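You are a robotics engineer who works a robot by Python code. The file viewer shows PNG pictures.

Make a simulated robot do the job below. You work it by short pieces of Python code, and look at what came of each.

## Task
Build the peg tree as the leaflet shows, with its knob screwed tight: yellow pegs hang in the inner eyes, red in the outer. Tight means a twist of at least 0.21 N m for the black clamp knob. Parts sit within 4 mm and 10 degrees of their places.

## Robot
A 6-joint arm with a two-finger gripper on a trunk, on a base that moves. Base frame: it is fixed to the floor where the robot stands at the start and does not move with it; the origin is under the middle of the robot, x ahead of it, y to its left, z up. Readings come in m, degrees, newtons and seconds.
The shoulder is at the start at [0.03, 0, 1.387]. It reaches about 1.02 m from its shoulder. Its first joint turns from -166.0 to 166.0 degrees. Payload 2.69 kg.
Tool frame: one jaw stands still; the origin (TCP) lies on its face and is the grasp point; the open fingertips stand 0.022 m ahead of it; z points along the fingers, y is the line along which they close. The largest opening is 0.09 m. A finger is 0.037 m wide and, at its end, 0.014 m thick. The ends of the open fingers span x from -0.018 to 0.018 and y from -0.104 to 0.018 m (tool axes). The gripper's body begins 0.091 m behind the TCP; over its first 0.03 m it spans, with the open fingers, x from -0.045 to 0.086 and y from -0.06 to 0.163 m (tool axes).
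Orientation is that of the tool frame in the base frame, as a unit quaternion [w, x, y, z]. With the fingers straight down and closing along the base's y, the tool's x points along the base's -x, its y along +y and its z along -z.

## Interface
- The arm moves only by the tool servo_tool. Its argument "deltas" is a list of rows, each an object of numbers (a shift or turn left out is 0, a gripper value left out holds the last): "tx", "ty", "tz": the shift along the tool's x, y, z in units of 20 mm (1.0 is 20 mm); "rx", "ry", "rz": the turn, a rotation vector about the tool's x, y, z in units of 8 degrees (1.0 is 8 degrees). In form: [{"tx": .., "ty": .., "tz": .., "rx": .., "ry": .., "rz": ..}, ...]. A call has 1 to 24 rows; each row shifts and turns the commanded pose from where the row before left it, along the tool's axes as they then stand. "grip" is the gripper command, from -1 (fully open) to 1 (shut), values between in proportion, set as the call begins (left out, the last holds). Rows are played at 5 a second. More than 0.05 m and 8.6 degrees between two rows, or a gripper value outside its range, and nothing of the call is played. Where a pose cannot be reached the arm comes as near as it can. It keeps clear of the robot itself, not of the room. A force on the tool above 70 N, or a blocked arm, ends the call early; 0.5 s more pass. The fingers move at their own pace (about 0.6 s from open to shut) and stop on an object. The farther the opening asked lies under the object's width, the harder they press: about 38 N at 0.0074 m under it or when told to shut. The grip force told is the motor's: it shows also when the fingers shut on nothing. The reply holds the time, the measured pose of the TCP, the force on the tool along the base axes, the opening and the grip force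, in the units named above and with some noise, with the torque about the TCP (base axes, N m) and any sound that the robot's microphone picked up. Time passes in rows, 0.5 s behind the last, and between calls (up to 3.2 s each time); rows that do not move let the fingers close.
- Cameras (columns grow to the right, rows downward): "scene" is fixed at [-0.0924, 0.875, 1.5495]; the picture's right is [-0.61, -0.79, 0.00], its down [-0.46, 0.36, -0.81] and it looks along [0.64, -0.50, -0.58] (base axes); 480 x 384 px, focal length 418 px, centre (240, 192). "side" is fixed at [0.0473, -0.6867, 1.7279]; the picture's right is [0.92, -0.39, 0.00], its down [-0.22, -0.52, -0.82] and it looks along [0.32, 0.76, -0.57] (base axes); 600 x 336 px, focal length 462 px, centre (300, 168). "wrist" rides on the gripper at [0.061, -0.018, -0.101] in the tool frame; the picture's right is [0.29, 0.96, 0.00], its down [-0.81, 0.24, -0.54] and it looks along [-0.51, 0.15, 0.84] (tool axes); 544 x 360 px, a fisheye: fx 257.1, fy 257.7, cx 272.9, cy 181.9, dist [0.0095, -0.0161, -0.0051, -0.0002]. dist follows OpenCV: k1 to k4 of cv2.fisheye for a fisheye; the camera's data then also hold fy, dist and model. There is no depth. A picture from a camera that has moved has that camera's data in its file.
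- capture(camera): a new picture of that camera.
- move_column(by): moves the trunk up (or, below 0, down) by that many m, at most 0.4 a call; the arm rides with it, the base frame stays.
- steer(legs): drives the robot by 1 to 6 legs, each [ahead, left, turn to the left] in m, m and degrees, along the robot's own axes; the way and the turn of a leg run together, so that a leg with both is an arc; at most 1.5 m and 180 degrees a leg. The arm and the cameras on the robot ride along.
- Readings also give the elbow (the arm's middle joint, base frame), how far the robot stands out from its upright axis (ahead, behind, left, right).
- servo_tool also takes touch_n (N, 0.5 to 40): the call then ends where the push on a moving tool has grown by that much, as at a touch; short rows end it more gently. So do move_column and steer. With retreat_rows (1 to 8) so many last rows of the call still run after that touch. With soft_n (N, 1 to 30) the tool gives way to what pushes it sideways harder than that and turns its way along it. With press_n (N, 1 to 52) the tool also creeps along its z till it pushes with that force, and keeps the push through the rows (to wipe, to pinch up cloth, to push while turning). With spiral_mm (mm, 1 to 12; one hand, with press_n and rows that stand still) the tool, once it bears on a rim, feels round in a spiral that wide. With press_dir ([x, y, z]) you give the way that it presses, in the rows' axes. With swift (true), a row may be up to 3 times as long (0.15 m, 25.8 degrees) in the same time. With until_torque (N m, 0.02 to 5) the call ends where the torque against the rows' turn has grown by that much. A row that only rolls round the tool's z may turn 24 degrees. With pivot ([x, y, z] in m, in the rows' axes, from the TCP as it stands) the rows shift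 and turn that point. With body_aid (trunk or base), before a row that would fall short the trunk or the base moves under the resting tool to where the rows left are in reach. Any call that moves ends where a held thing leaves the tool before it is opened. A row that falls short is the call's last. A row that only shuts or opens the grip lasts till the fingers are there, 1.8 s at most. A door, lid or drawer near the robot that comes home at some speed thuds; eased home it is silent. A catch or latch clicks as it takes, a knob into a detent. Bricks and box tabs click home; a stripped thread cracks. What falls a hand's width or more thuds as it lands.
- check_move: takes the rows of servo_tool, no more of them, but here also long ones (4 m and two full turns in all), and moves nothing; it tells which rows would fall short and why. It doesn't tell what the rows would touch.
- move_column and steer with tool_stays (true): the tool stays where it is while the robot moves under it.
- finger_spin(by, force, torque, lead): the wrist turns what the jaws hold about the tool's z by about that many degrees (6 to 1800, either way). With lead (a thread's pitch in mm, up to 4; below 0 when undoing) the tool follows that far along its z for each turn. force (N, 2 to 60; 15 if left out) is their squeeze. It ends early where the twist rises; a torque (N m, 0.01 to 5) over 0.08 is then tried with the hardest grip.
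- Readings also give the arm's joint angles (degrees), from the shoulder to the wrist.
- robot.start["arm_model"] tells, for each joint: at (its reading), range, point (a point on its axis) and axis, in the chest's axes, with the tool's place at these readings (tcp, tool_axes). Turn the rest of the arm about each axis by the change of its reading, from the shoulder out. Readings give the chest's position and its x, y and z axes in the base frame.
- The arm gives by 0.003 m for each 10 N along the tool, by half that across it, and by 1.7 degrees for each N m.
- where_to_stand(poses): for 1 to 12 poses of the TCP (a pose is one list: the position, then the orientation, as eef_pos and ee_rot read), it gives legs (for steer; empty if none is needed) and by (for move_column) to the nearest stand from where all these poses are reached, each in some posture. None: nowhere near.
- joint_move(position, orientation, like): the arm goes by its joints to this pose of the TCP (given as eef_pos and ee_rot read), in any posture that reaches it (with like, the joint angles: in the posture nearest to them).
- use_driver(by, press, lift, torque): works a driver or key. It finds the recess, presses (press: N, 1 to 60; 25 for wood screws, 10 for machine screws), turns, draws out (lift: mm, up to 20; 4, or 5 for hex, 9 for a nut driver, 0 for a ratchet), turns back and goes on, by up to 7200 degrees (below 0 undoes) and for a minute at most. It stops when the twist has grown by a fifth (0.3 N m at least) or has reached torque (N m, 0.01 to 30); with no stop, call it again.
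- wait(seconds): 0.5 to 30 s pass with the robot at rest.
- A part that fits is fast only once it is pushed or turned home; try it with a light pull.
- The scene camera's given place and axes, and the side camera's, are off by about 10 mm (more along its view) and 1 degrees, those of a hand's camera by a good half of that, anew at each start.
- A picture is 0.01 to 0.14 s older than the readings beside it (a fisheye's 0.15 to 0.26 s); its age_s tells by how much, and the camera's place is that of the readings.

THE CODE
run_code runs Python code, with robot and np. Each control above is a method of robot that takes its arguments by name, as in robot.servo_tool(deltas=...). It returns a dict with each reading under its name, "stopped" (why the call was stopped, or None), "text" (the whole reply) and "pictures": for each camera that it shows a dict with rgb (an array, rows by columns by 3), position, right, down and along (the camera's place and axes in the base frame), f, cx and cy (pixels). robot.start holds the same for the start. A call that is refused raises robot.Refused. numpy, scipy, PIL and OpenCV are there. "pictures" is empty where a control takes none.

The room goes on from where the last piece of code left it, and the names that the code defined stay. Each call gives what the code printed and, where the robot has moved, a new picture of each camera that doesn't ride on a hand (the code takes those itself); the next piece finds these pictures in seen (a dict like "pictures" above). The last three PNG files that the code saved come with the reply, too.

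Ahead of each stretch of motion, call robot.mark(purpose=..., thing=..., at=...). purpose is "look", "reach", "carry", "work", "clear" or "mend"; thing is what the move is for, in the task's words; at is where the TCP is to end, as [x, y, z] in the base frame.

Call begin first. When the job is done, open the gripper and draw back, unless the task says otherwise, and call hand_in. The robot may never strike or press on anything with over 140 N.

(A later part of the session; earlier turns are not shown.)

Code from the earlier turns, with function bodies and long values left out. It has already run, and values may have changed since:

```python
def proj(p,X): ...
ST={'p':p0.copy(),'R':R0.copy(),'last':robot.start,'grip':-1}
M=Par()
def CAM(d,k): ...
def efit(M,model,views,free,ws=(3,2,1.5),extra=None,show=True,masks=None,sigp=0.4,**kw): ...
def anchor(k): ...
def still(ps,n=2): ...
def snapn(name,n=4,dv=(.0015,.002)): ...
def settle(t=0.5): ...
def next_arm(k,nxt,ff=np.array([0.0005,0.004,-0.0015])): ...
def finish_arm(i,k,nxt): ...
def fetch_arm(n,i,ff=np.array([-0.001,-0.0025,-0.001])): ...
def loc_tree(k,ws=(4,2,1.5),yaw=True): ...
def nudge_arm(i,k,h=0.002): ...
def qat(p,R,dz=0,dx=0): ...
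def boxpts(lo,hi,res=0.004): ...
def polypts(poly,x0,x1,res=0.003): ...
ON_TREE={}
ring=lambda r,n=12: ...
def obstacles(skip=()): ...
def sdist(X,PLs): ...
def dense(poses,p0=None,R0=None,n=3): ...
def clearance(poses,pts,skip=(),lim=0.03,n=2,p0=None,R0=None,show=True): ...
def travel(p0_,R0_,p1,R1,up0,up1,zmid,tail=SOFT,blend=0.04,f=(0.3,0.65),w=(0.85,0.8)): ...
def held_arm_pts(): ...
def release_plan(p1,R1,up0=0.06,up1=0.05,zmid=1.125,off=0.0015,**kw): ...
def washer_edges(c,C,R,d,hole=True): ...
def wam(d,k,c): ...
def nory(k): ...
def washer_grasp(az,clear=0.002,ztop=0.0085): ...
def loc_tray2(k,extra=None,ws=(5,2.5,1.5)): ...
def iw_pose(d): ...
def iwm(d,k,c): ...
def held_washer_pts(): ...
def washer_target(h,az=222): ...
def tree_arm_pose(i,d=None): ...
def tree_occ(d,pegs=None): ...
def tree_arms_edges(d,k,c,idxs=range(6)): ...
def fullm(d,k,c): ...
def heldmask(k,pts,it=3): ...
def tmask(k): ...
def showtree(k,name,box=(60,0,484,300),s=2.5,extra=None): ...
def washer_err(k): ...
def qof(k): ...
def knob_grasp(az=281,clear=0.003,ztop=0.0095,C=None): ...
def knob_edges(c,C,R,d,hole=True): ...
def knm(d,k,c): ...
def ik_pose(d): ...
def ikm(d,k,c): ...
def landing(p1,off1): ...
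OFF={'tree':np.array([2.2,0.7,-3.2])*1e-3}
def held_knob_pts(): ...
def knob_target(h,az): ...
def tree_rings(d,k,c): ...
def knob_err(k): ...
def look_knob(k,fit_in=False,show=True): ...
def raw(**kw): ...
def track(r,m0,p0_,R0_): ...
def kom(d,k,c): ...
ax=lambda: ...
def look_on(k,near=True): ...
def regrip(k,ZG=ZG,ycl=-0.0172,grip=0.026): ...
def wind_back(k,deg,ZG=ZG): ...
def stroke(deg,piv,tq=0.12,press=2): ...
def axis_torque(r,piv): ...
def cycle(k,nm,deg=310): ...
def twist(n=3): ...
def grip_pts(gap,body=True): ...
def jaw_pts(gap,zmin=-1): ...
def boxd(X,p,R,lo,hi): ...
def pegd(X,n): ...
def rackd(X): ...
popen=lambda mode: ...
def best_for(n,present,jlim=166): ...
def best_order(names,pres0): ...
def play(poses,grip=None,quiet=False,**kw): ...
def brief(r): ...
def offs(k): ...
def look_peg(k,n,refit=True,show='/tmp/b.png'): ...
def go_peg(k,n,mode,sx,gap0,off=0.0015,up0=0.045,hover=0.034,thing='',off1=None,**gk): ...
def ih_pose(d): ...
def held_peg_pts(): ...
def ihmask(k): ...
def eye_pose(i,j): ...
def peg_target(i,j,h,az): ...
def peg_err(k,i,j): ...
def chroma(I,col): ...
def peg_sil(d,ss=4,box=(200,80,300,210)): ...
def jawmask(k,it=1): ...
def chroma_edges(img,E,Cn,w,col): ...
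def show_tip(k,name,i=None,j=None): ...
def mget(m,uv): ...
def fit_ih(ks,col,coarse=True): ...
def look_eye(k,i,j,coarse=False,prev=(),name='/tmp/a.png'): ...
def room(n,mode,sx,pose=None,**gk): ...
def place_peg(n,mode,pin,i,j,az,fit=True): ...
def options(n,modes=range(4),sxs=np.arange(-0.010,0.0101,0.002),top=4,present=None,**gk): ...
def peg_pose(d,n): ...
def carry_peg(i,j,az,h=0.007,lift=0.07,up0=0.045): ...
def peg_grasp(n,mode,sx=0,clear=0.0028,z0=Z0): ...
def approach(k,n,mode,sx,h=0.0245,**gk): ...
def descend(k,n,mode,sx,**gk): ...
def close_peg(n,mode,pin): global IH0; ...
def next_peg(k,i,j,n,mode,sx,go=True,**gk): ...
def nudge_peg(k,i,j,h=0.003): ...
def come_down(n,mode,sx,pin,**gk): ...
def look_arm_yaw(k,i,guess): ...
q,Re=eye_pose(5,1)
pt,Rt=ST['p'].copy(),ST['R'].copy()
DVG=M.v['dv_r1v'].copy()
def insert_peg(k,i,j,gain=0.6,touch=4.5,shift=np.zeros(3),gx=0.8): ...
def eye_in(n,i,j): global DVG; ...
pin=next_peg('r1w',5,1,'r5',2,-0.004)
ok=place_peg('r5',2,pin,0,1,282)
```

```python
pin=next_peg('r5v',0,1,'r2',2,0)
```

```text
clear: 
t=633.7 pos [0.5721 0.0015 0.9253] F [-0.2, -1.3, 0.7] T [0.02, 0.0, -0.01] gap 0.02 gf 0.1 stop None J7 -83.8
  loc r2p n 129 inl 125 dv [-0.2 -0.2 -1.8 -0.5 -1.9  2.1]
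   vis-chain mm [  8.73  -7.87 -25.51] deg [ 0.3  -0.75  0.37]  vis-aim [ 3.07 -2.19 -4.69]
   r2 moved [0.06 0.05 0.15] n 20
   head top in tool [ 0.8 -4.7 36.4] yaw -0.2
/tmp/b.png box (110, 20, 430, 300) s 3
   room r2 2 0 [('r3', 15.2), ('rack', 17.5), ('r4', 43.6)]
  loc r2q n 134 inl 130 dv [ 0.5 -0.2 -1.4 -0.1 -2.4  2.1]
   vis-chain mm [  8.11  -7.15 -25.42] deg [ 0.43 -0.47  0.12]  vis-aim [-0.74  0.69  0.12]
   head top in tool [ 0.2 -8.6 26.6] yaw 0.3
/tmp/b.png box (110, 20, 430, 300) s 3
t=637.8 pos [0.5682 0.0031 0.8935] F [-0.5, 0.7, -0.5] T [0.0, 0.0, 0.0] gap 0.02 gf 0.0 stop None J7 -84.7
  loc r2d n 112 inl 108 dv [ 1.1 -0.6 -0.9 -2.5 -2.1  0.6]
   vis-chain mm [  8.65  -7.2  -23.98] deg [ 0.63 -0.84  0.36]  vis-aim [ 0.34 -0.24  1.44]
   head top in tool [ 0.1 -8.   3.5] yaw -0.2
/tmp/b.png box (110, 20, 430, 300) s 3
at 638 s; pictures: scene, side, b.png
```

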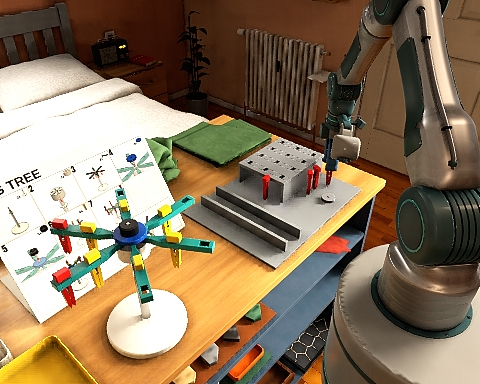

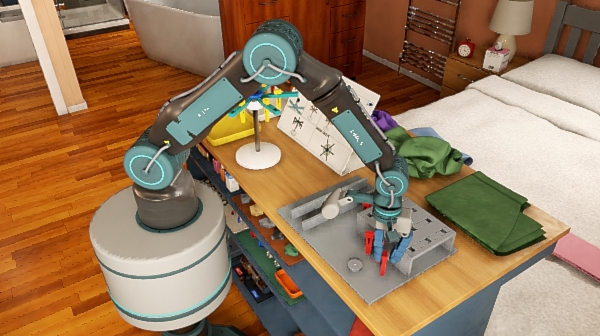

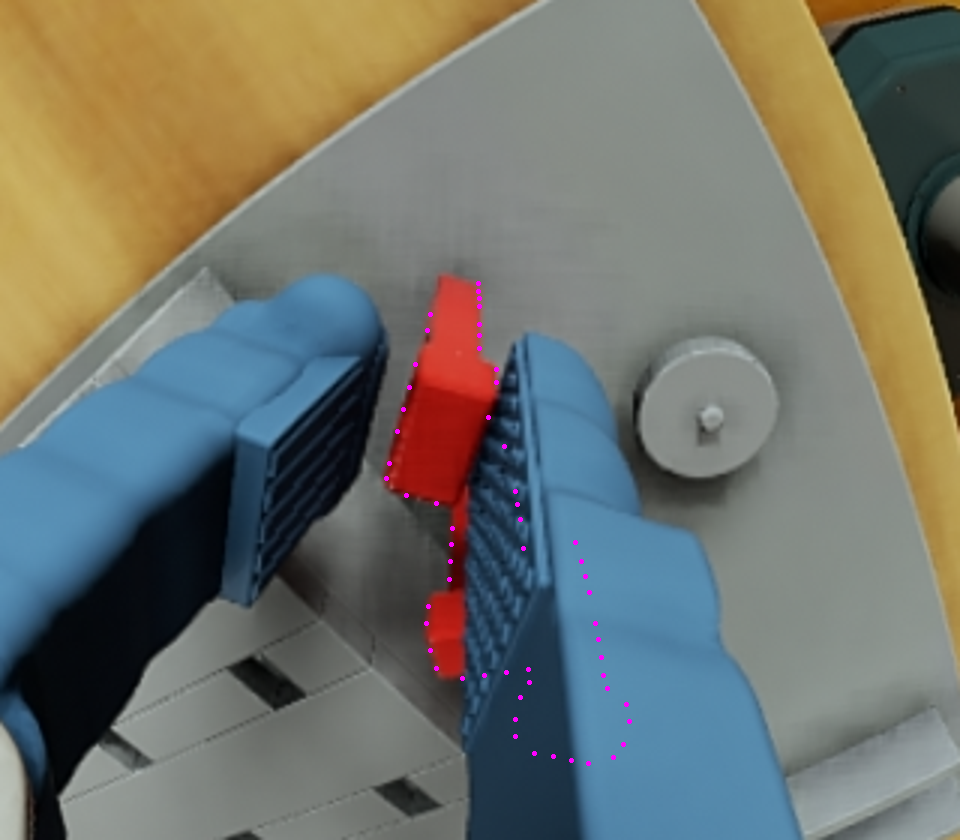

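```python
ok=place_peg('r2',2,pin,1,1,342);print(ok)
```

```text
t=639.5 pos [0.5683 0.0028 0.8936] F [-0.5, 0.4, 1.3] T [0.02, 0.01, -0.03] gap 0.0127 gf 22.4 stop None J7 -84.9
   > mean force: [-0.13, 0.05, 0.3]
  loc r2g n 97 inl 96 dv [ 0.2 -1.3 -0.4 -0.5 -1.4  1.3]
   vis-chain mm [  8.97  -7.74 -23.68] deg [ 0.85 -0.67  0.36]  vis-aim [ 0.32 -0.54  0.3 ]
  in hand [-0.   -5.97  3.85  2.94  0.07  0.08] n [32] rms 0.61 tip [  0.09 -10.07  83.93]
  clear: tarm1 12.0@27, r3 15.6@0, rack 16.3@0
  rows 29 ff [ 1.9  6.8 -5. ]
t=647.0 pos [0.3341 0.7116 1.1485] F [-0.9, -0.4, 0.4] T [-0.02, -0.04, 0.02] gap 0.0127 gf 22.3 stop None J7 -102.3
  in hand [-0.01 -5.87  3.7   3.11  0.06 -0.1 ] n [30] rms 0.98 tip [  0.06 -10.23  83.77]
  n 86 yaw 101.59 vis-read [-1.9  2.   0.1] vis-aim [ 0.2  4.2 -1.4]
  tip - eye (along, across, up) mm [ 1.22  1.71 11.03] deg [-0.11 -0.11 -0.7 ]
  tip - eye (along, across, up) mm [ 1.22  1.71 11.03] deg [-0.11 -0.11 -0.7 ]
  n 82 yaw 101.59 vis-read [-2.9  1.5  0.2] vis-aim [ 0.   1.3 -0.8]
  in hand [-0.03 -5.86  3.78  2.9   0.2  -0.18] n [30, 32] rms 0.88 tip [ 0.24 -9.92 83.86]
  tip - eye (along, across, up) mm [ 0.63 -0.97  2.33] deg [ 0.09 -0.08 -0.31]
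  tip - eye (along, across, up) mm [ 0.63 -0.97  2.33] deg [ 0.09 -0.08 -0.31]
t=652.9 pos [0.3365 0.7129 1.0755] F [0.6, 0.3, 0.0] T [-0.01, -0.02, -0.02] gap 0.0127 gf 22.1 stop None J7 -102.8
  inliers 57 arm headings [103.5, 103.2, 102.0, 101.5, 102.6, 103.3]
  tip - eye (along, across, up) mm [ -0.73  -0.99 -62.07] deg [ 0.01 -0.18 -0.29]
  aim -60.5
/tmp/a.png box (20, 0, 524, 260) s 2.2
True
at 653 s; pictures: scene, side, c.png, a.png
```

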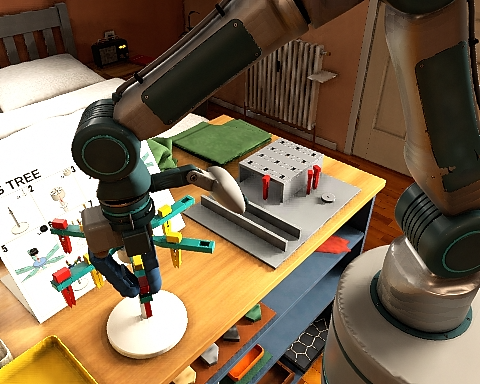

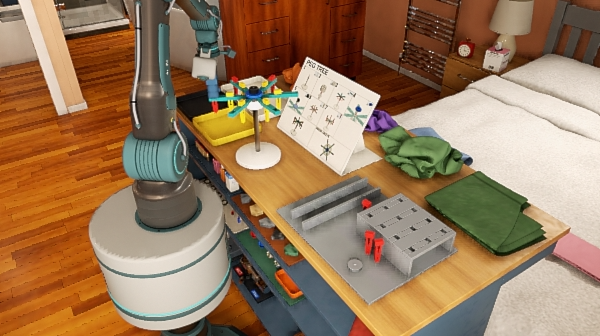

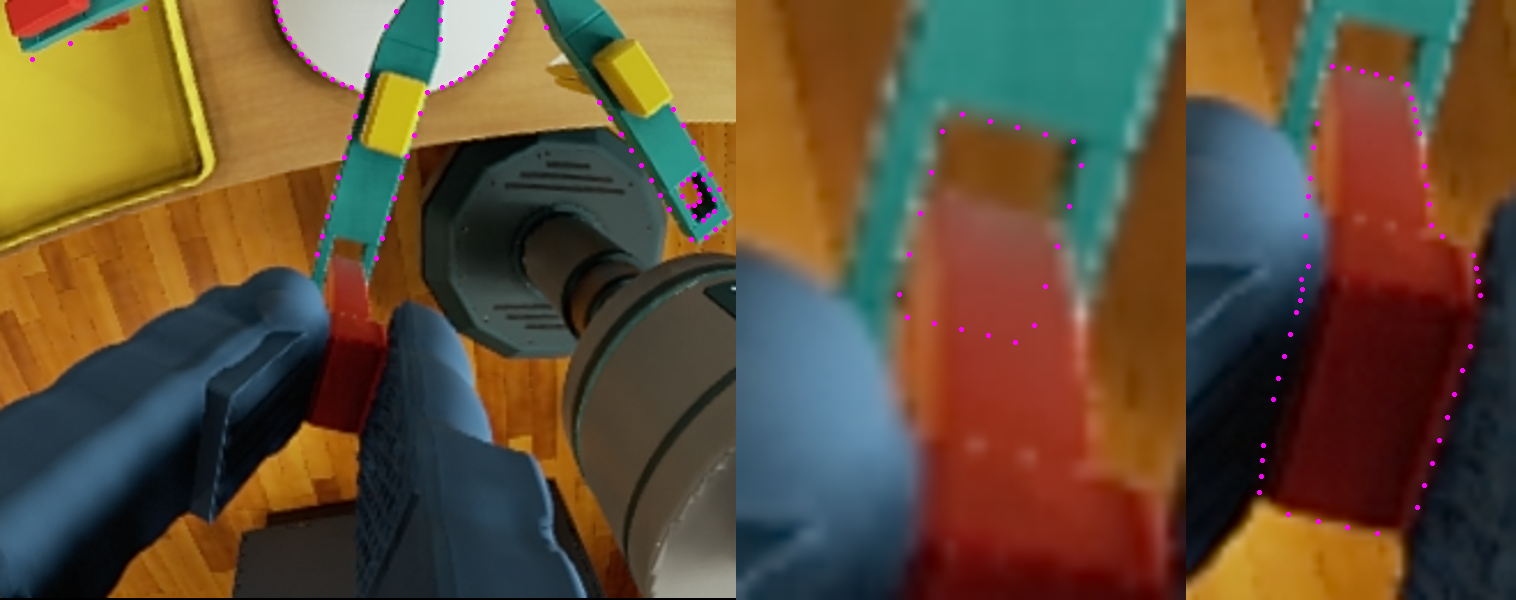

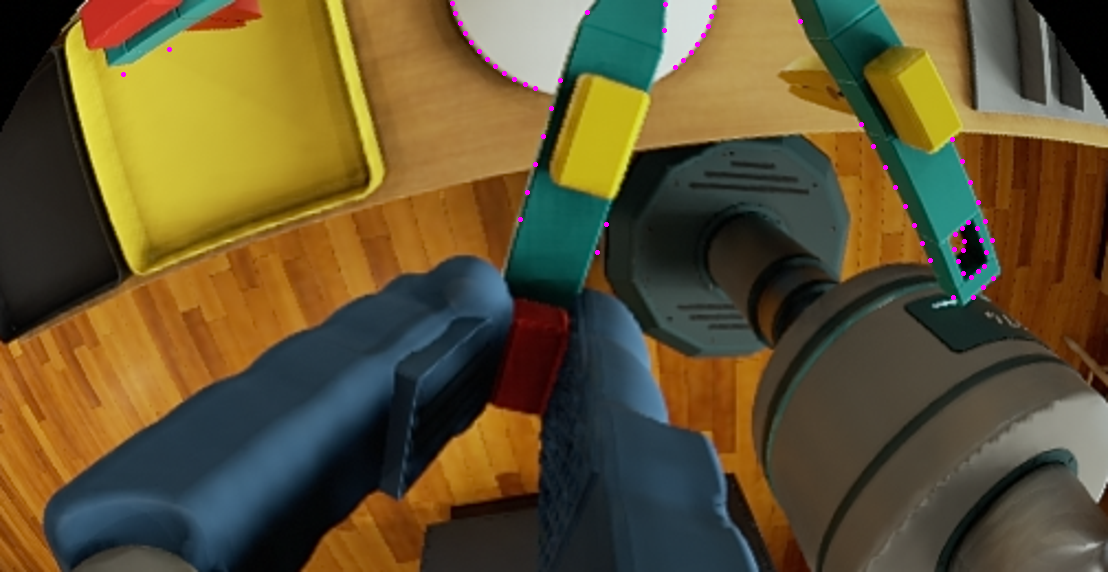

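```python
pin=next_peg('r2v',1,1,'r6',2,0.010,z0=0.003);print(pin)
```

```text
clear: 
t=659.9 pos [0.6264 0.2074 0.9308] F [0.3, -0.4, 0.2] T [-0.01, -0.01, -0.02] gap 0.0196 gf 0.1 stop None J7 -121.2
  loc r6p n 125 inl 115 dv [ 0.9 -1.1 -1.3  0.8 -2.3  2.4]
   vis-chain mm [  8.89  -6.23 -20.83] deg [ 0.68 -0.65  0.39]  vis-aim [ 4.85 -1.66  4.05]
   r6 moved [ 0.15  0.2  -1.34] n 19
   head top in tool [11.2 -7.7 41.7] yaw -1.8
/tmp/b.png box (110, 20, 430, 300) s 3
   room r6 2 10 [('rack', 5.9), ('r4', 100.5), ('r3', 135.5)]
t=663.1 pos [0.6268 0.2047 0.8915] F [0.4, -1.5, -0.6] T [0.01, -0.01, -0.02] gap 0.0196 gf 0.0 stop None J7 -119.6
  loc r6d n 99 inl 87 dv [ 0.9 -0.5 -0.4  0.5 -0.7  2.8]
   vis-chain mm [  9.3   -4.67 -21.54] deg [ 0.67 -0.58  0.52]  vis-aim [-0.04  1.1  -0.68]
   head top in tool [11.1 -8.1  2.3] yaw -0.1
/tmp/b.png box (110, 20, 430, 300) s 3
[ 0.0111 -0.0081  0.0023]
at 664 s; pictures: scene, side, b.png
```

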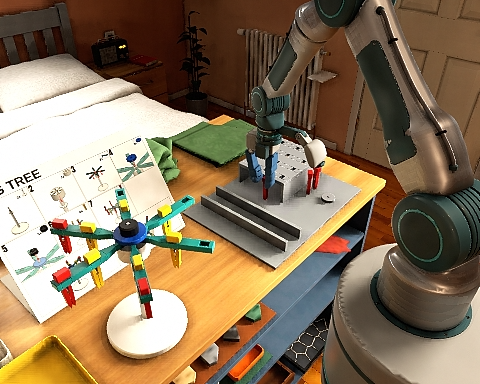

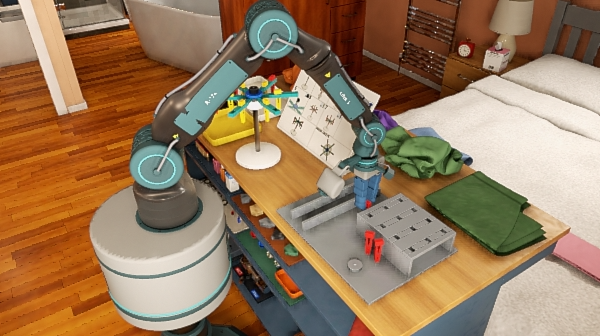

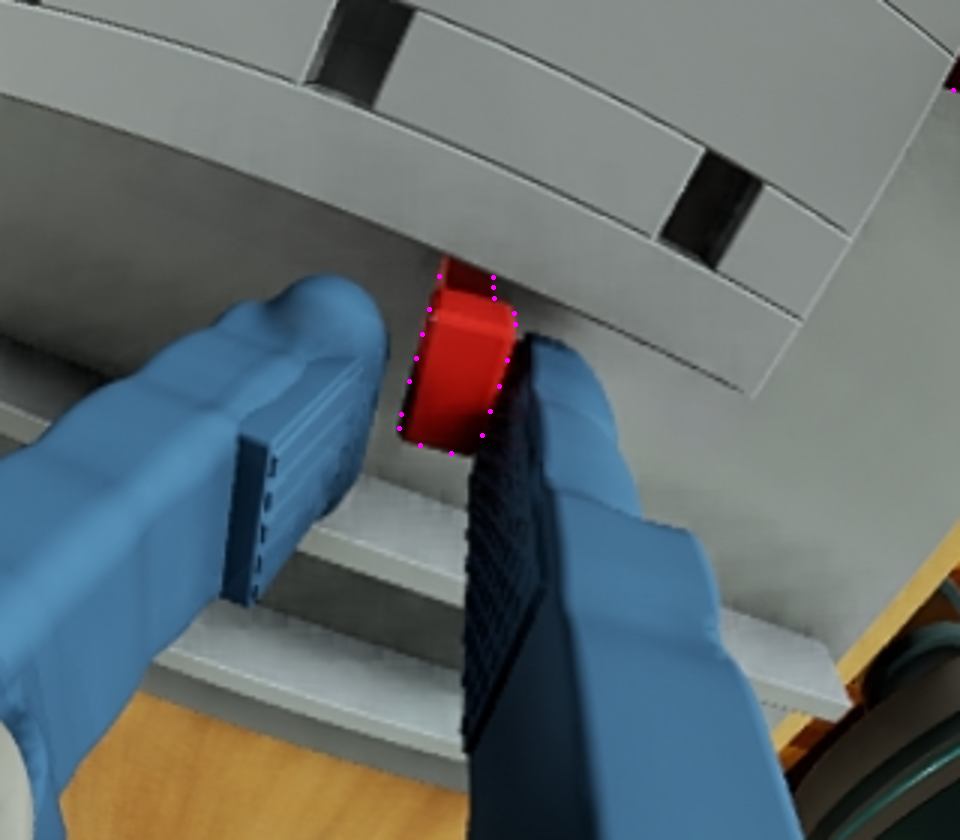

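```python
ok=place_peg('r6',2,pin,4,1,342,fit=False);print(ok)
```

```text
t=664.8 pos [0.6265 0.2085 0.8898] F [0.3, -0.6, 0.3] T [-0.01, 0.02, 0.0] gap 0.0129 gf 22.8 stop None J7 -119.6
   > mean force: [-0.06, 0.11, 0.18]
  loc r6g n 86 inl 78 dv [ 1.   0.2  0.5  0.6 -2.1  1.4]
   vis-chain mm [  9.03  -3.74 -22.12] deg [ 0.69 -0.43  0.49]  vis-aim [-0.28  0.93 -0.59]
  clear: rack 5.3@0, tarm4 9.6@20
  rows 22 ff [-0.1  0.7 -2.6]
t=670.1 pos [0.5812 0.6354 1.1457] F [-0.4, 0.3, 0.5] T [0.02, -0.01, 0.0] gap 0.0129 gf 22.0 stop None J7 -126.7
  in hand [ 9.47 -5.82  1.28  0.73 -0.48  0.2 ] n [33] rms 0.90 tip [ 8.8  -6.84 81.46]
  n 103 yaw 101.12 vis-read [-1.7  2.9  0.5] vis-aim [0.2 0.8 0.3]
  tip - eye (along, across, up) mm [-1.49 -0.86 10.49] deg [-1.46  0.6  -0.01]
  tip - eye (along, across, up) mm [-1.49 -0.86 10.49] deg [-1.46  0.6  -0.01]
  n 96 yaw 101.15 vis-read [-0.8  1.9 -0.1] vis-aim [-0.6 -0.3 -0.4]
  in hand [ 9.79 -5.83  1.29  0.84 -0.68  0.35] n [31, 34] rms 0.94 tip [ 8.84 -7.01 81.46]
  tip - eye (along, across, up) mm [-0.87 -1.    2.5 ] deg [-0.29  0.35 -0.14]
  tip - eye (along, across, up) mm [-0.87 -1.    2.5 ] deg [-0.29  0.35 -0.14]
t=675.2 pos [0.5828 0.6345 1.0975] F [-2.3, 0.6, -0.8] T [0.03, 0.09, 0.0] gap 0.0129 gf 21.8 stop stopped in row 13: the force on the tool changed by as much as was ask J7 -127.2
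  inliers 78 arm headings [103.0, 102.8, 101.6, 101.0, 102.8, 102.9]
  tip - eye (along, across, up) mm [ -0.46  -0.67 -38.91] deg [-0.28  0.75 -0.63]
  aim -58.0
/tmp/a.png box (20, 0, 524, 260) s 2.2
False
at 676 s; pictures: scene, side, c.png, a.png
```

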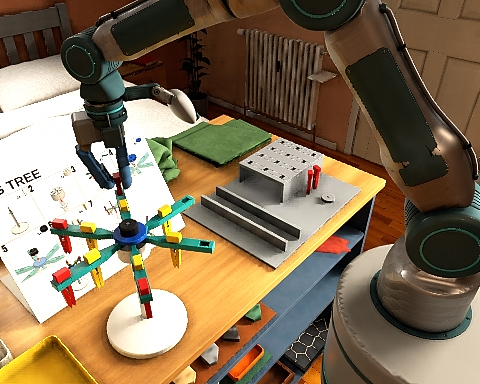

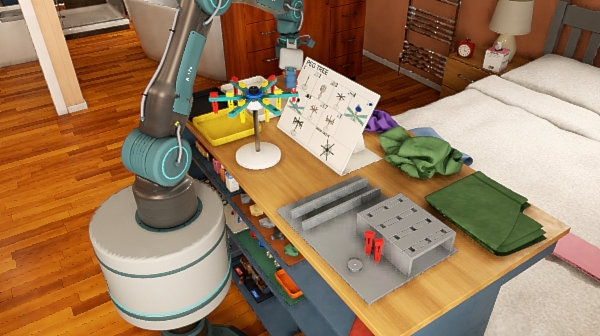

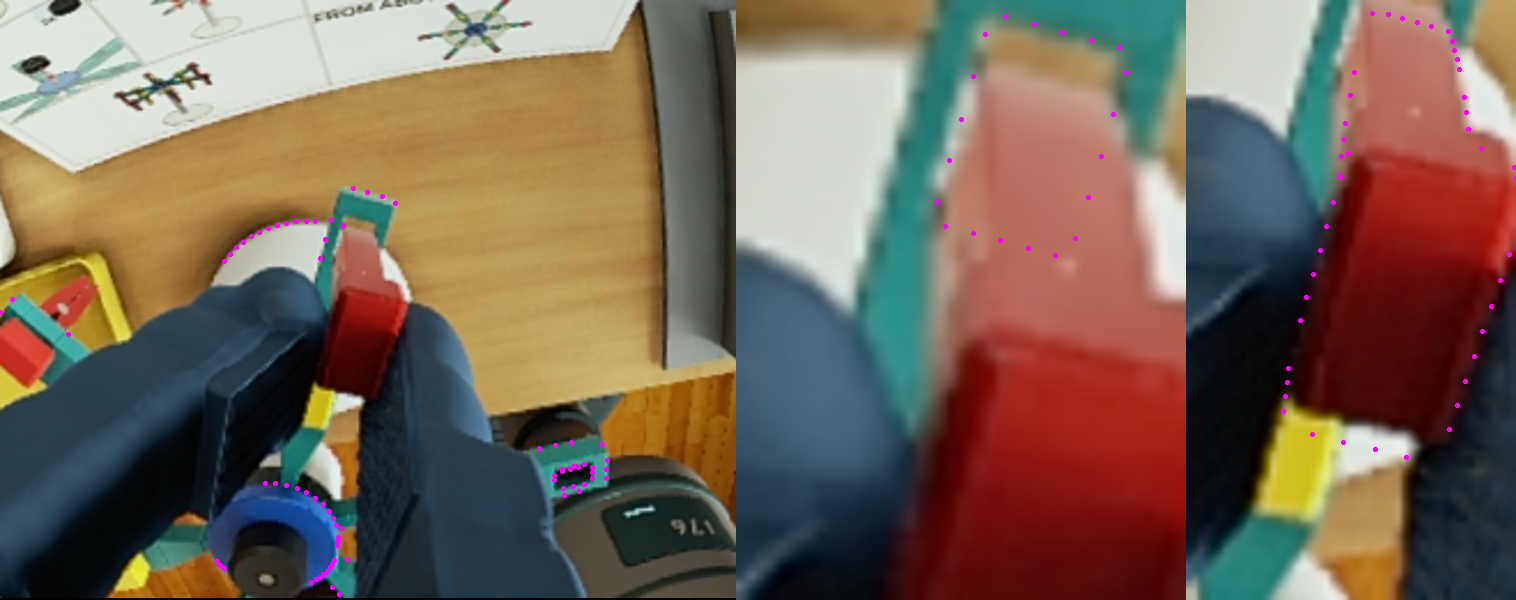

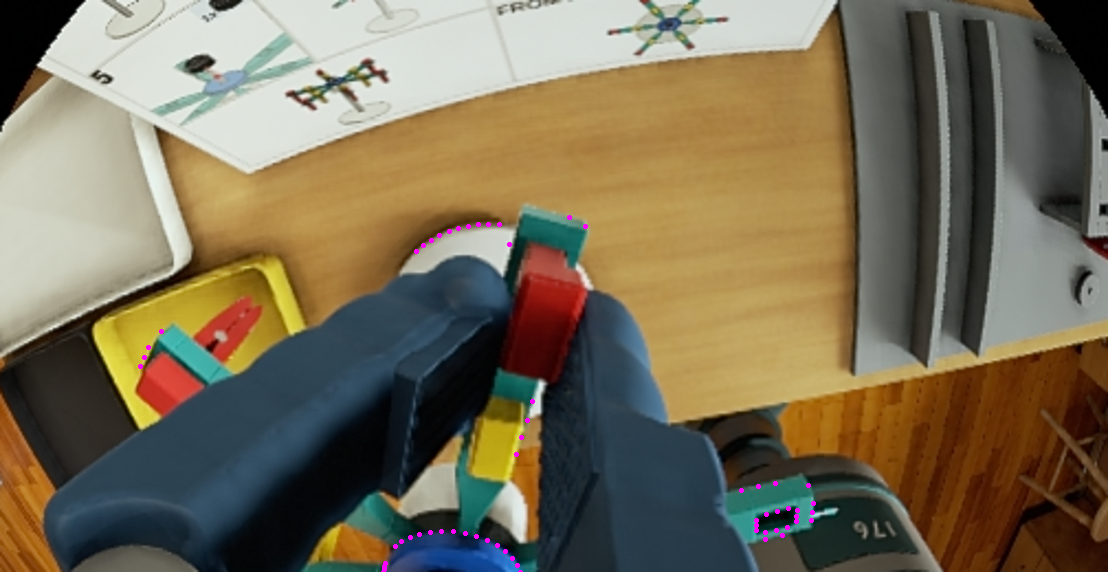

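```python
robot.mark(purpose='carry',thing='red peg into the outer eye',at=[0.582,0.635,1.078])
r,end=insert_peg('r6v',4,1,gain=0,gx=0,shift=np.array([-0.951,0.309,0])*0.0008)
settle();DVG=M.v['dv_r6v'].copy();g=np.degrees(M.v['ta4'][3]);look_arm_yaw('r6w',4,(g-1.3,g,g+1.3));e,a=peg_err('r6w',4,1);print('aim',end*1000)
showtree('r6w','/tmp/a.png',box=(20,0,524,260),s=2.2)
```

```text
tip - eye (along, across, up) mm [ -0.46  -0.67 -38.91] deg [-0.28  0.75 -0.63]
t=677.3 pos [0.5814 0.6356 1.078 ] F [-1.7, 0.8, -0.3] T [0.03, 0.0, 0.01] gap 0.0129 gf 22.6 stop None J7 -127.0
  inliers 67 arm headings [102.9, 102.7, 101.5, 100.9, 102.1, 102.7]
  tip - eye (along, across, up) mm [ -0.73   0.47 -57.61] deg [-0.31  0.14 -0.08]
aim -57.98823324637569
/tmp/a.png box (20, 0, 524, 260) s 2.2
at 678 s; pictures: scene, side, a.png
```

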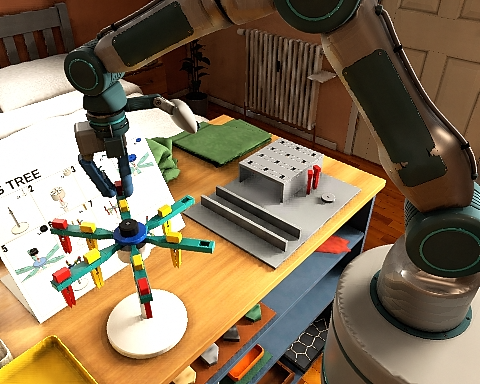

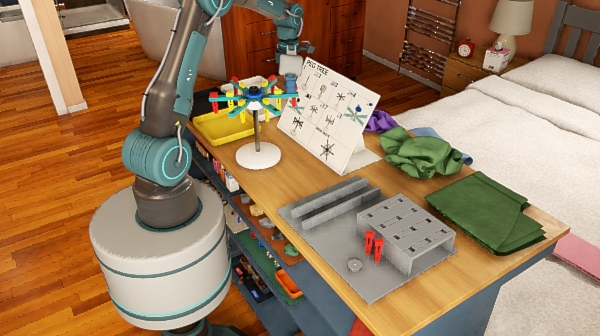

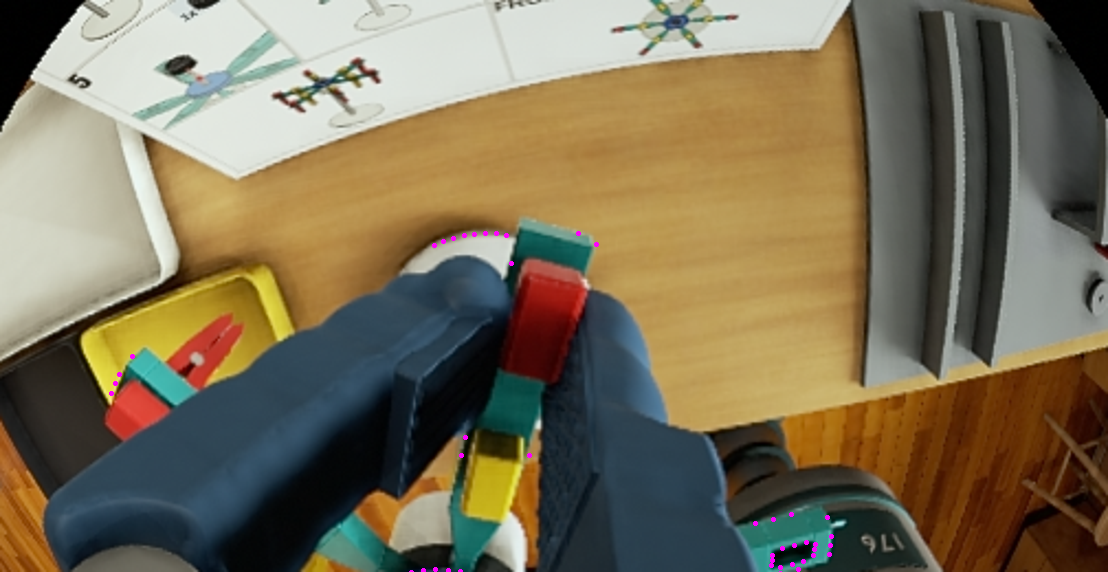

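```python
pin=next_peg('r6w',4,1,'r4',0,0.010,go=False,z0=0.003);print(pin)
```

```text
clear: 
t=684.4 pos [0.5668 0.0807 0.9234] F [0.3, -0.6, 0.1] T [-0.03, 0.01, -0.01] gap 0.0194 gf 0.2 stop None J7 -164.5
  loc r4p n 117 inl 106 dv [ 1.2 -0.5 -0.7  2.8 -1.2  2.3]
   vis-chain mm [  9.77  -6.29 -22.52] deg [ 1.02 -0.76  0.16]  vis-aim [ 2.69 -1.31 -2.62]
   r4 moved [0.17 0.   0.07] n 20
   head top in tool [ 9.6 -7.5 35.4] yaw 0.2
/tmp/b.png box (110, 20, 430, 300) s 3
[ 0.0096 -0.0075  0.0354]
at 685 s; pictures: scene, side, b.png
```

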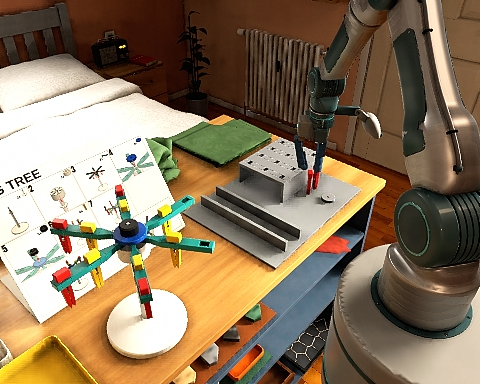

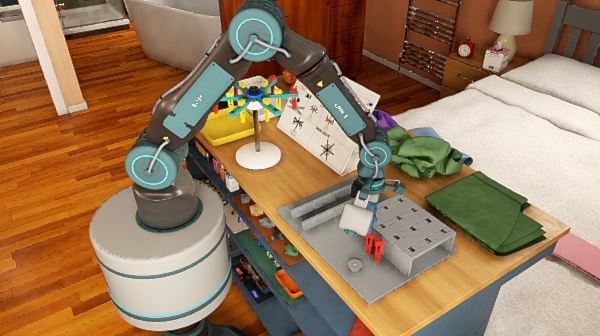

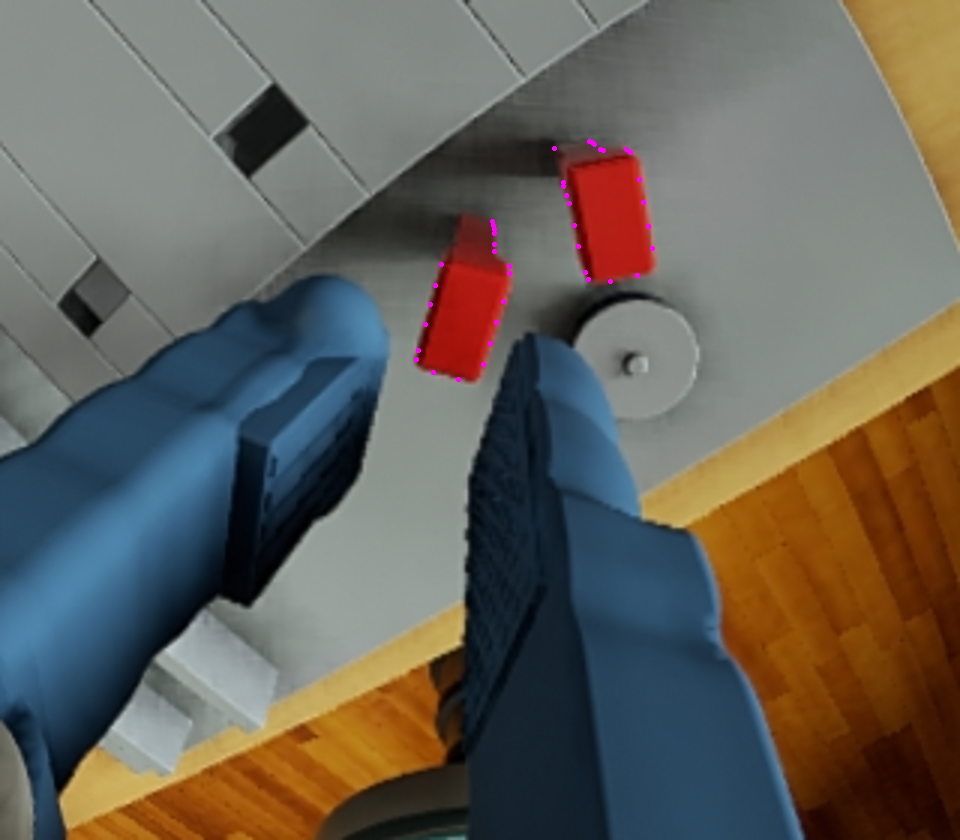

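```python
pin=come_down('r4',0,0.010,pin,z0=0.003);print(pin)
```

```text
room r4 0 10 [('rack', 4.6), ('r3', 7.0)]
t=687.5 pos [0.5646 0.0796 0.889 ] F [-0.4, 0.3, -0.5] T [-0.04, -0.03, 0.0] gap 0.0194 gf 0.0 stop None J7 -162.7
  loc r4d n 106 inl 97 dv [-0.3 -0.8  0.3  1.4 -1.2  2.5]
   vis-chain mm [  9.82  -6.56 -23.98] deg [ 0.87 -0.78 -0.01]  vis-aim [-0.38 -0.84 -1.44]
   head top in tool [ 9.7 -9.4  1.6] yaw 0.2
/tmp/b.png box (110, 20, 430, 300) s 3
[ 0.0097 -0.0094  0.0016]
at 688 s; pictures: scene, side, b.png
```

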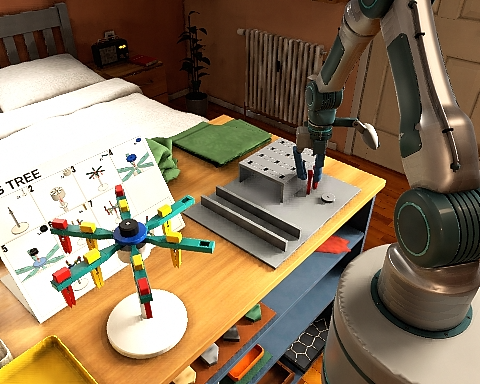

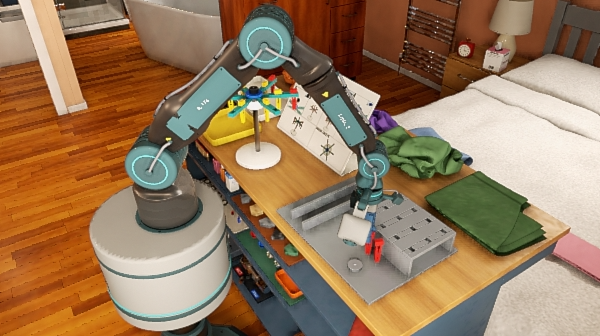

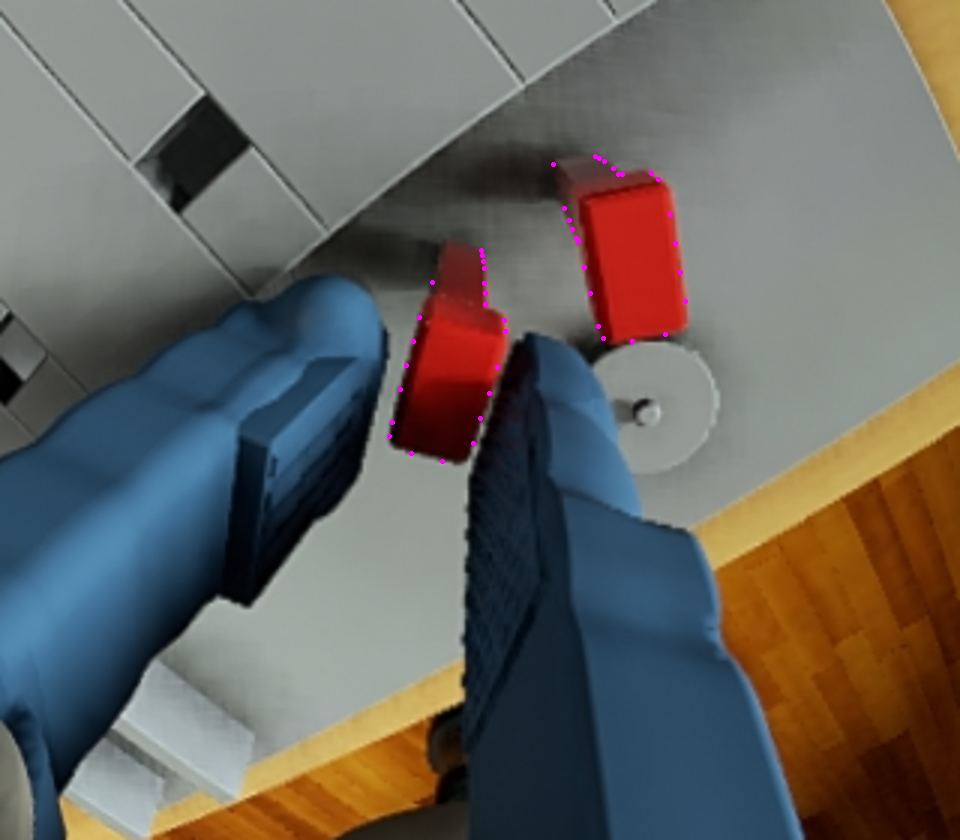

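```python
ok=place_peg('r4',0,pin,3,1,282,fit=False);print(ok)
```

```text
t=689.6 pos [0.5657 0.0801 0.8908] F [-0.6, 0.1, 0.4] T [0.04, 0.02, -0.01] gap 0.0128 gf 22.6 stop None J7 -162.8
   > mean force: [-0.41, -0.07, 0.36]
  loc r4g n 89 inl 76 dv [ 0.1 -0.5 -0.7  0.6  0.   2.4]
   vis-chain mm [ 10.01  -5.6  -23.57] deg [ 1.02 -0.62  0.02]  vis-aim [0.2  0.95 0.41]
  clear: r3 5.7@0, rack 7.2@0, tarm3 9.1@21
  rows 23 ff [-3.5  4.7 -2.1]
t=695.2 pos [0.4839 0.5527 1.1412] F [-0.4, -0.6, -0.1] T [0.05, 0.0, 0.01] gap 0.0128 gf 22.4 stop None J7 -68.6
  in hand [10.42 -5.92  1.96  3.51  0.19  0.08] n [33] rms 0.75 tip [ 10.68 -10.83  82.  ]
  n 93 yaw 101.54 vis-read [-1.8  1.4  0.6] vis-aim [-3.2  0.7 -3. ]
  tip - eye (along, across, up) mm [5.36 0.16 5.77] deg [ 0.98 -0.56 -0.37]
  tip - eye (along, across, up) mm [5.36 0.16 5.77] deg [ 0.98 -0.56 -0.37]
  n 96 yaw 101.57 vis-read [-1.1  1.4  0.5] vis-aim [0.4 1.4 0.3]
  in hand [10.38 -5.89  2.06  3.53  0.12  0.24] n [33, 32] rms 0.87 tip [ 10.55 -10.83  82.09]
  tip - eye (along, across, up) mm [-0.41  1.52  3.34] deg [ 0.63 -0.17 -0.08]
not centred
None
at 697 s; pictures: scene, side, c.png
```

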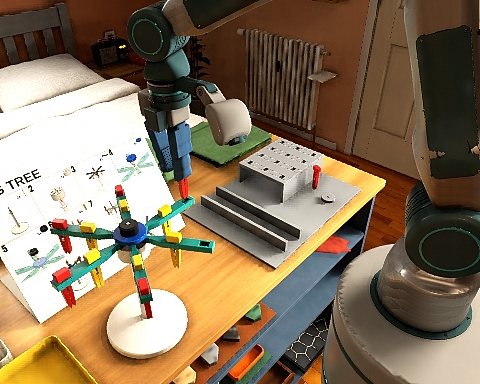

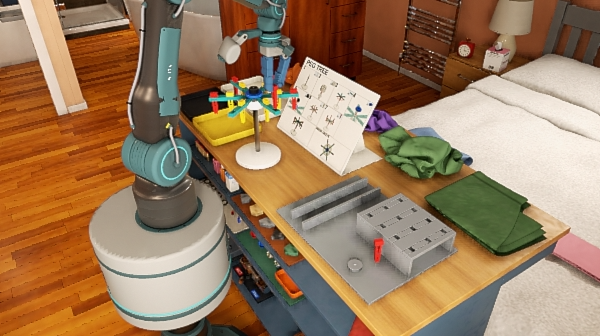

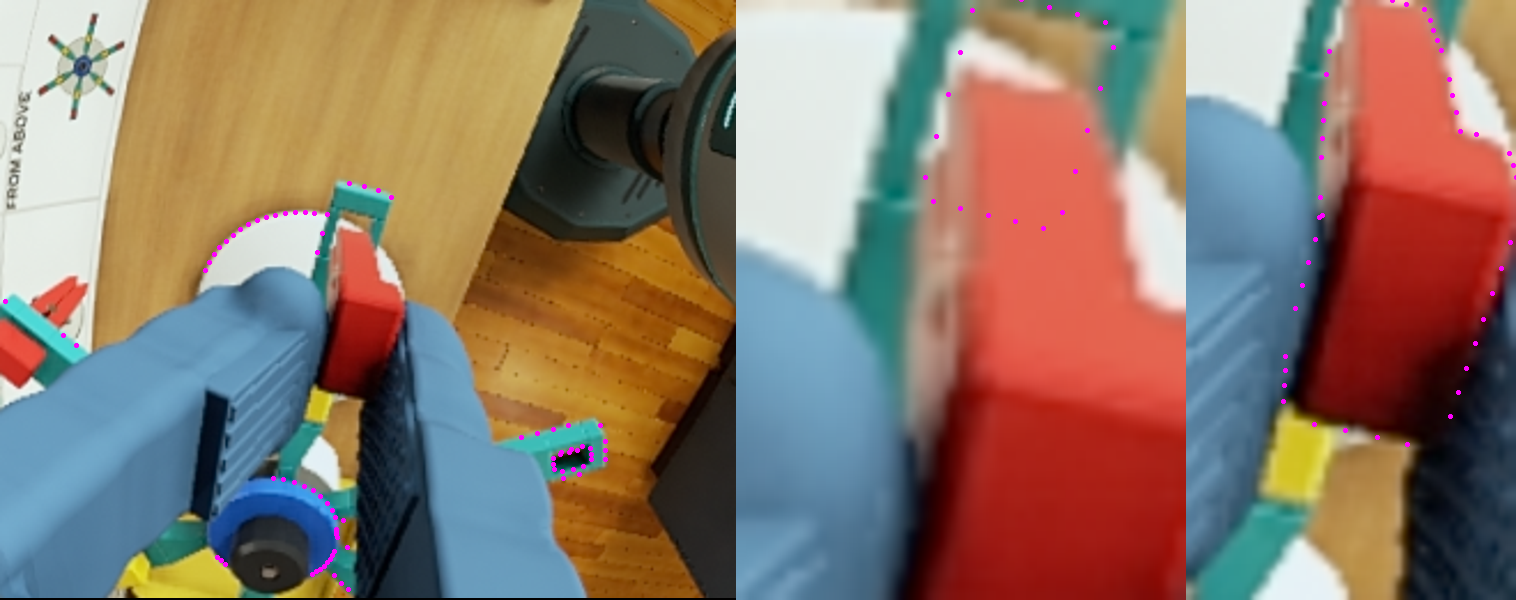

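```python
r,end=insert_peg('r4u',3,1,gain=0.75)
settle();DVG=M.v['dv_r4u'].copy();g=np.degrees(M.v['ta3'][3]);look_arm_yaw('r4v',3,(g-1.3,g,g+1.3));e,a=peg_err('r4v',3,1);print('aim',end*1000)
showtree('r4v','/tmp/a.png',box=(20,0,524,260),s=2.2)
```

```text
tip - eye (along, across, up) mm [-0.41  1.52  3.34] deg [ 0.63 -0.17 -0.08]
t=701.0 pos [0.483  0.5569 1.0743] F [0.5, 2.1, 0.7] T [0.08, 0.01, 0.01] gap 0.0128 gf 22.3 stop None J7 -69.2
  inliers 64 arm headings [103.5, 103.3, 102.1, 100.4, 102.8, 103.4]
  tip - eye (along, across, up) mm [  0.56   0.22 -59.85] deg [ 0.45 -0.26  0.69]
aim -58.757362969586715
/tmp/a.png box (20, 0, 524, 260) s 2.2
at 702 s; pictures: scene, side, a.png
```

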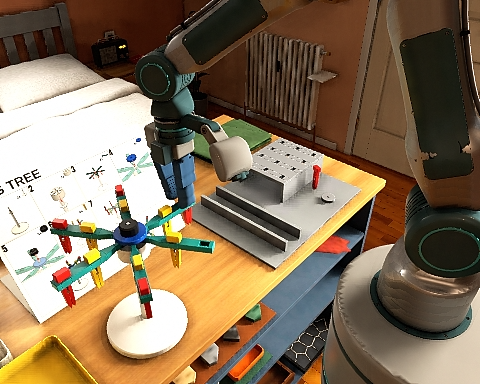

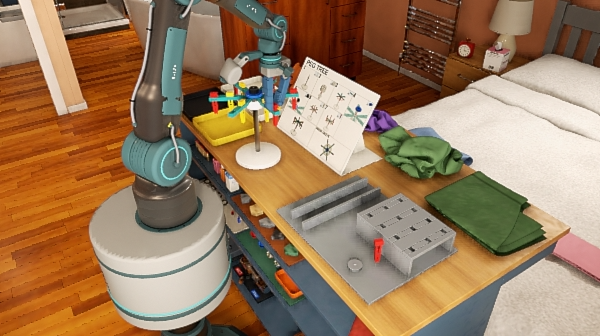

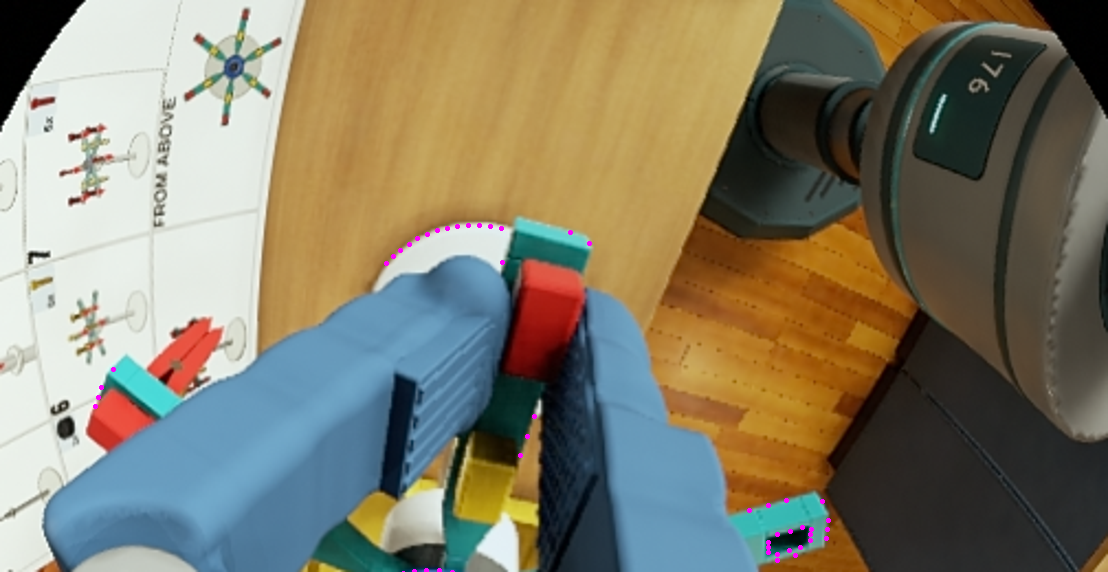

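```python
for i in range(6): print(i,M.v['ta%d'%i])
print([k for k in M.v if not k.startswith('dv_')])
showtree('r4v','/tmp/a.png',box=(200,80,440,280),s=5)
```

```text
0 [ 0.0001  0.0006 -0.0004  0.0319 -0.0036  0.0091]
1 [ 0.0002  0.0001 -0.0001  0.0277 -0.0008  0.0011]
2 [ 0.0007 -0.0002  0.0009  0.0072 -0.0026 -0.0105]
3 [-0.0002  0.0001 -0.0001 -0.0224 -0.0043  0.0022]
4 [-0.0003 -0.     -0.0004  0.0187 -0.0133 -0.0008]
5 [-0.0003  0.0006 -0.001   0.0293 -0.0076 -0.0116]
['he', 'rk', 'zt', 'zm', 'L', 'pitch', 'hole', 'th', 'mat', 'mt', 'cS', 'cD', 'knob', 'kd', 'pg', 'ps', 'r1', 'r2', 'r3', 'r4', 'r5', 'y4', 'y3', 'y1', 'y2', 'y5', 'r6', 'y6', 'hub', 'hd', 'kr', 'kin', 'ih', 'hubyaw', 'sock', 'h0', 'hh', 'hex', 'post', 'foot', 'collar', 'stud', 'hz', 'pyaw', 'phex', 'aw', 'ax', 'ten', 'eye', 'az', 'a1', 'a2', 'a3', 'a4', 'a5', 'a6', 'ia', 'hubz', 'footc', 'wa', 'wd', 'iw', 'ta0', 'ta1', 'ta2', 'ta3', 'ta4', 'ta5', 'kn', 'kz', 'ik', 'wz', 'kh']
/tmp/a.png box (200, 80, 440, 280) s 5
at 702 s; pictures: a.png
```

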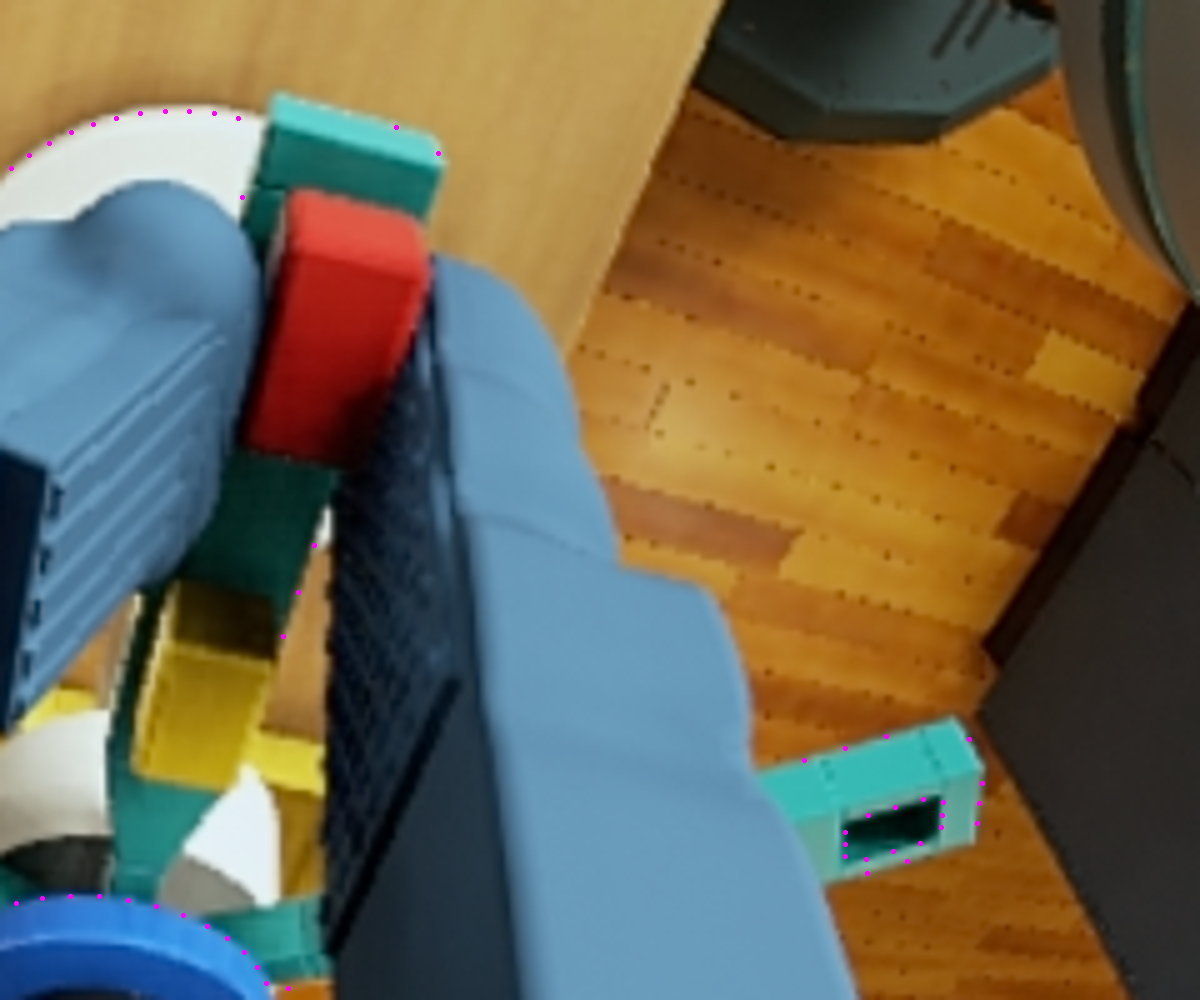

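```python
anchor('r4v');q,Re=eye_pose(3,1);p_,R_=ST['p'].copy(),ST['R'].copy();print(M.v['eye'],q)
robot.mark(purpose='work',thing='arm of the peg tree, back to the middle of its socket',at=[float(x) for x in np.array([0.483,0.5569,1.0743])+0.0032*Re[:,1]])
r=play([(p_+Re[:,1]*d-Re[:,0]*0.0003,R_) for d in (0.0008,0.0016,0.0024,0.0032)],touch_n=4.0)
settle();DVG=M.v['dv_r4v'].copy();g=np.degrees(M.v['ta3'][3]);look_arm_yaw('r4w',3,(g,g+1.0,g+2.0));e,a=peg_err('r4w',3,1)
showtree('r4w','/tmp/a.png',box=(200,80,440,280),s=5)
```

```text
[0.061  0.1152 0.0173 0.0111] [0.489  0.5488 1.0533]
t=702.6 pos [0.4851 0.558  1.0774] F [-0.1, -1.4, -0.1] T [-0.02, 0.01, -0.01] gap 0.0128 gf 21.8 stop None J7 -69.0
  inliers 63 arm headings [103.6, 103.3, 102.2, 101.3, 102.8, 103.4]
  tip - eye (along, across, up) mm [ -0.93   1.3  -59.97] deg [-0.02 -0.08 -0.2 ]
/tmp/a.png box (200, 80, 440, 280) s 5
at 703 s; pictures: scene, side, a.png
```

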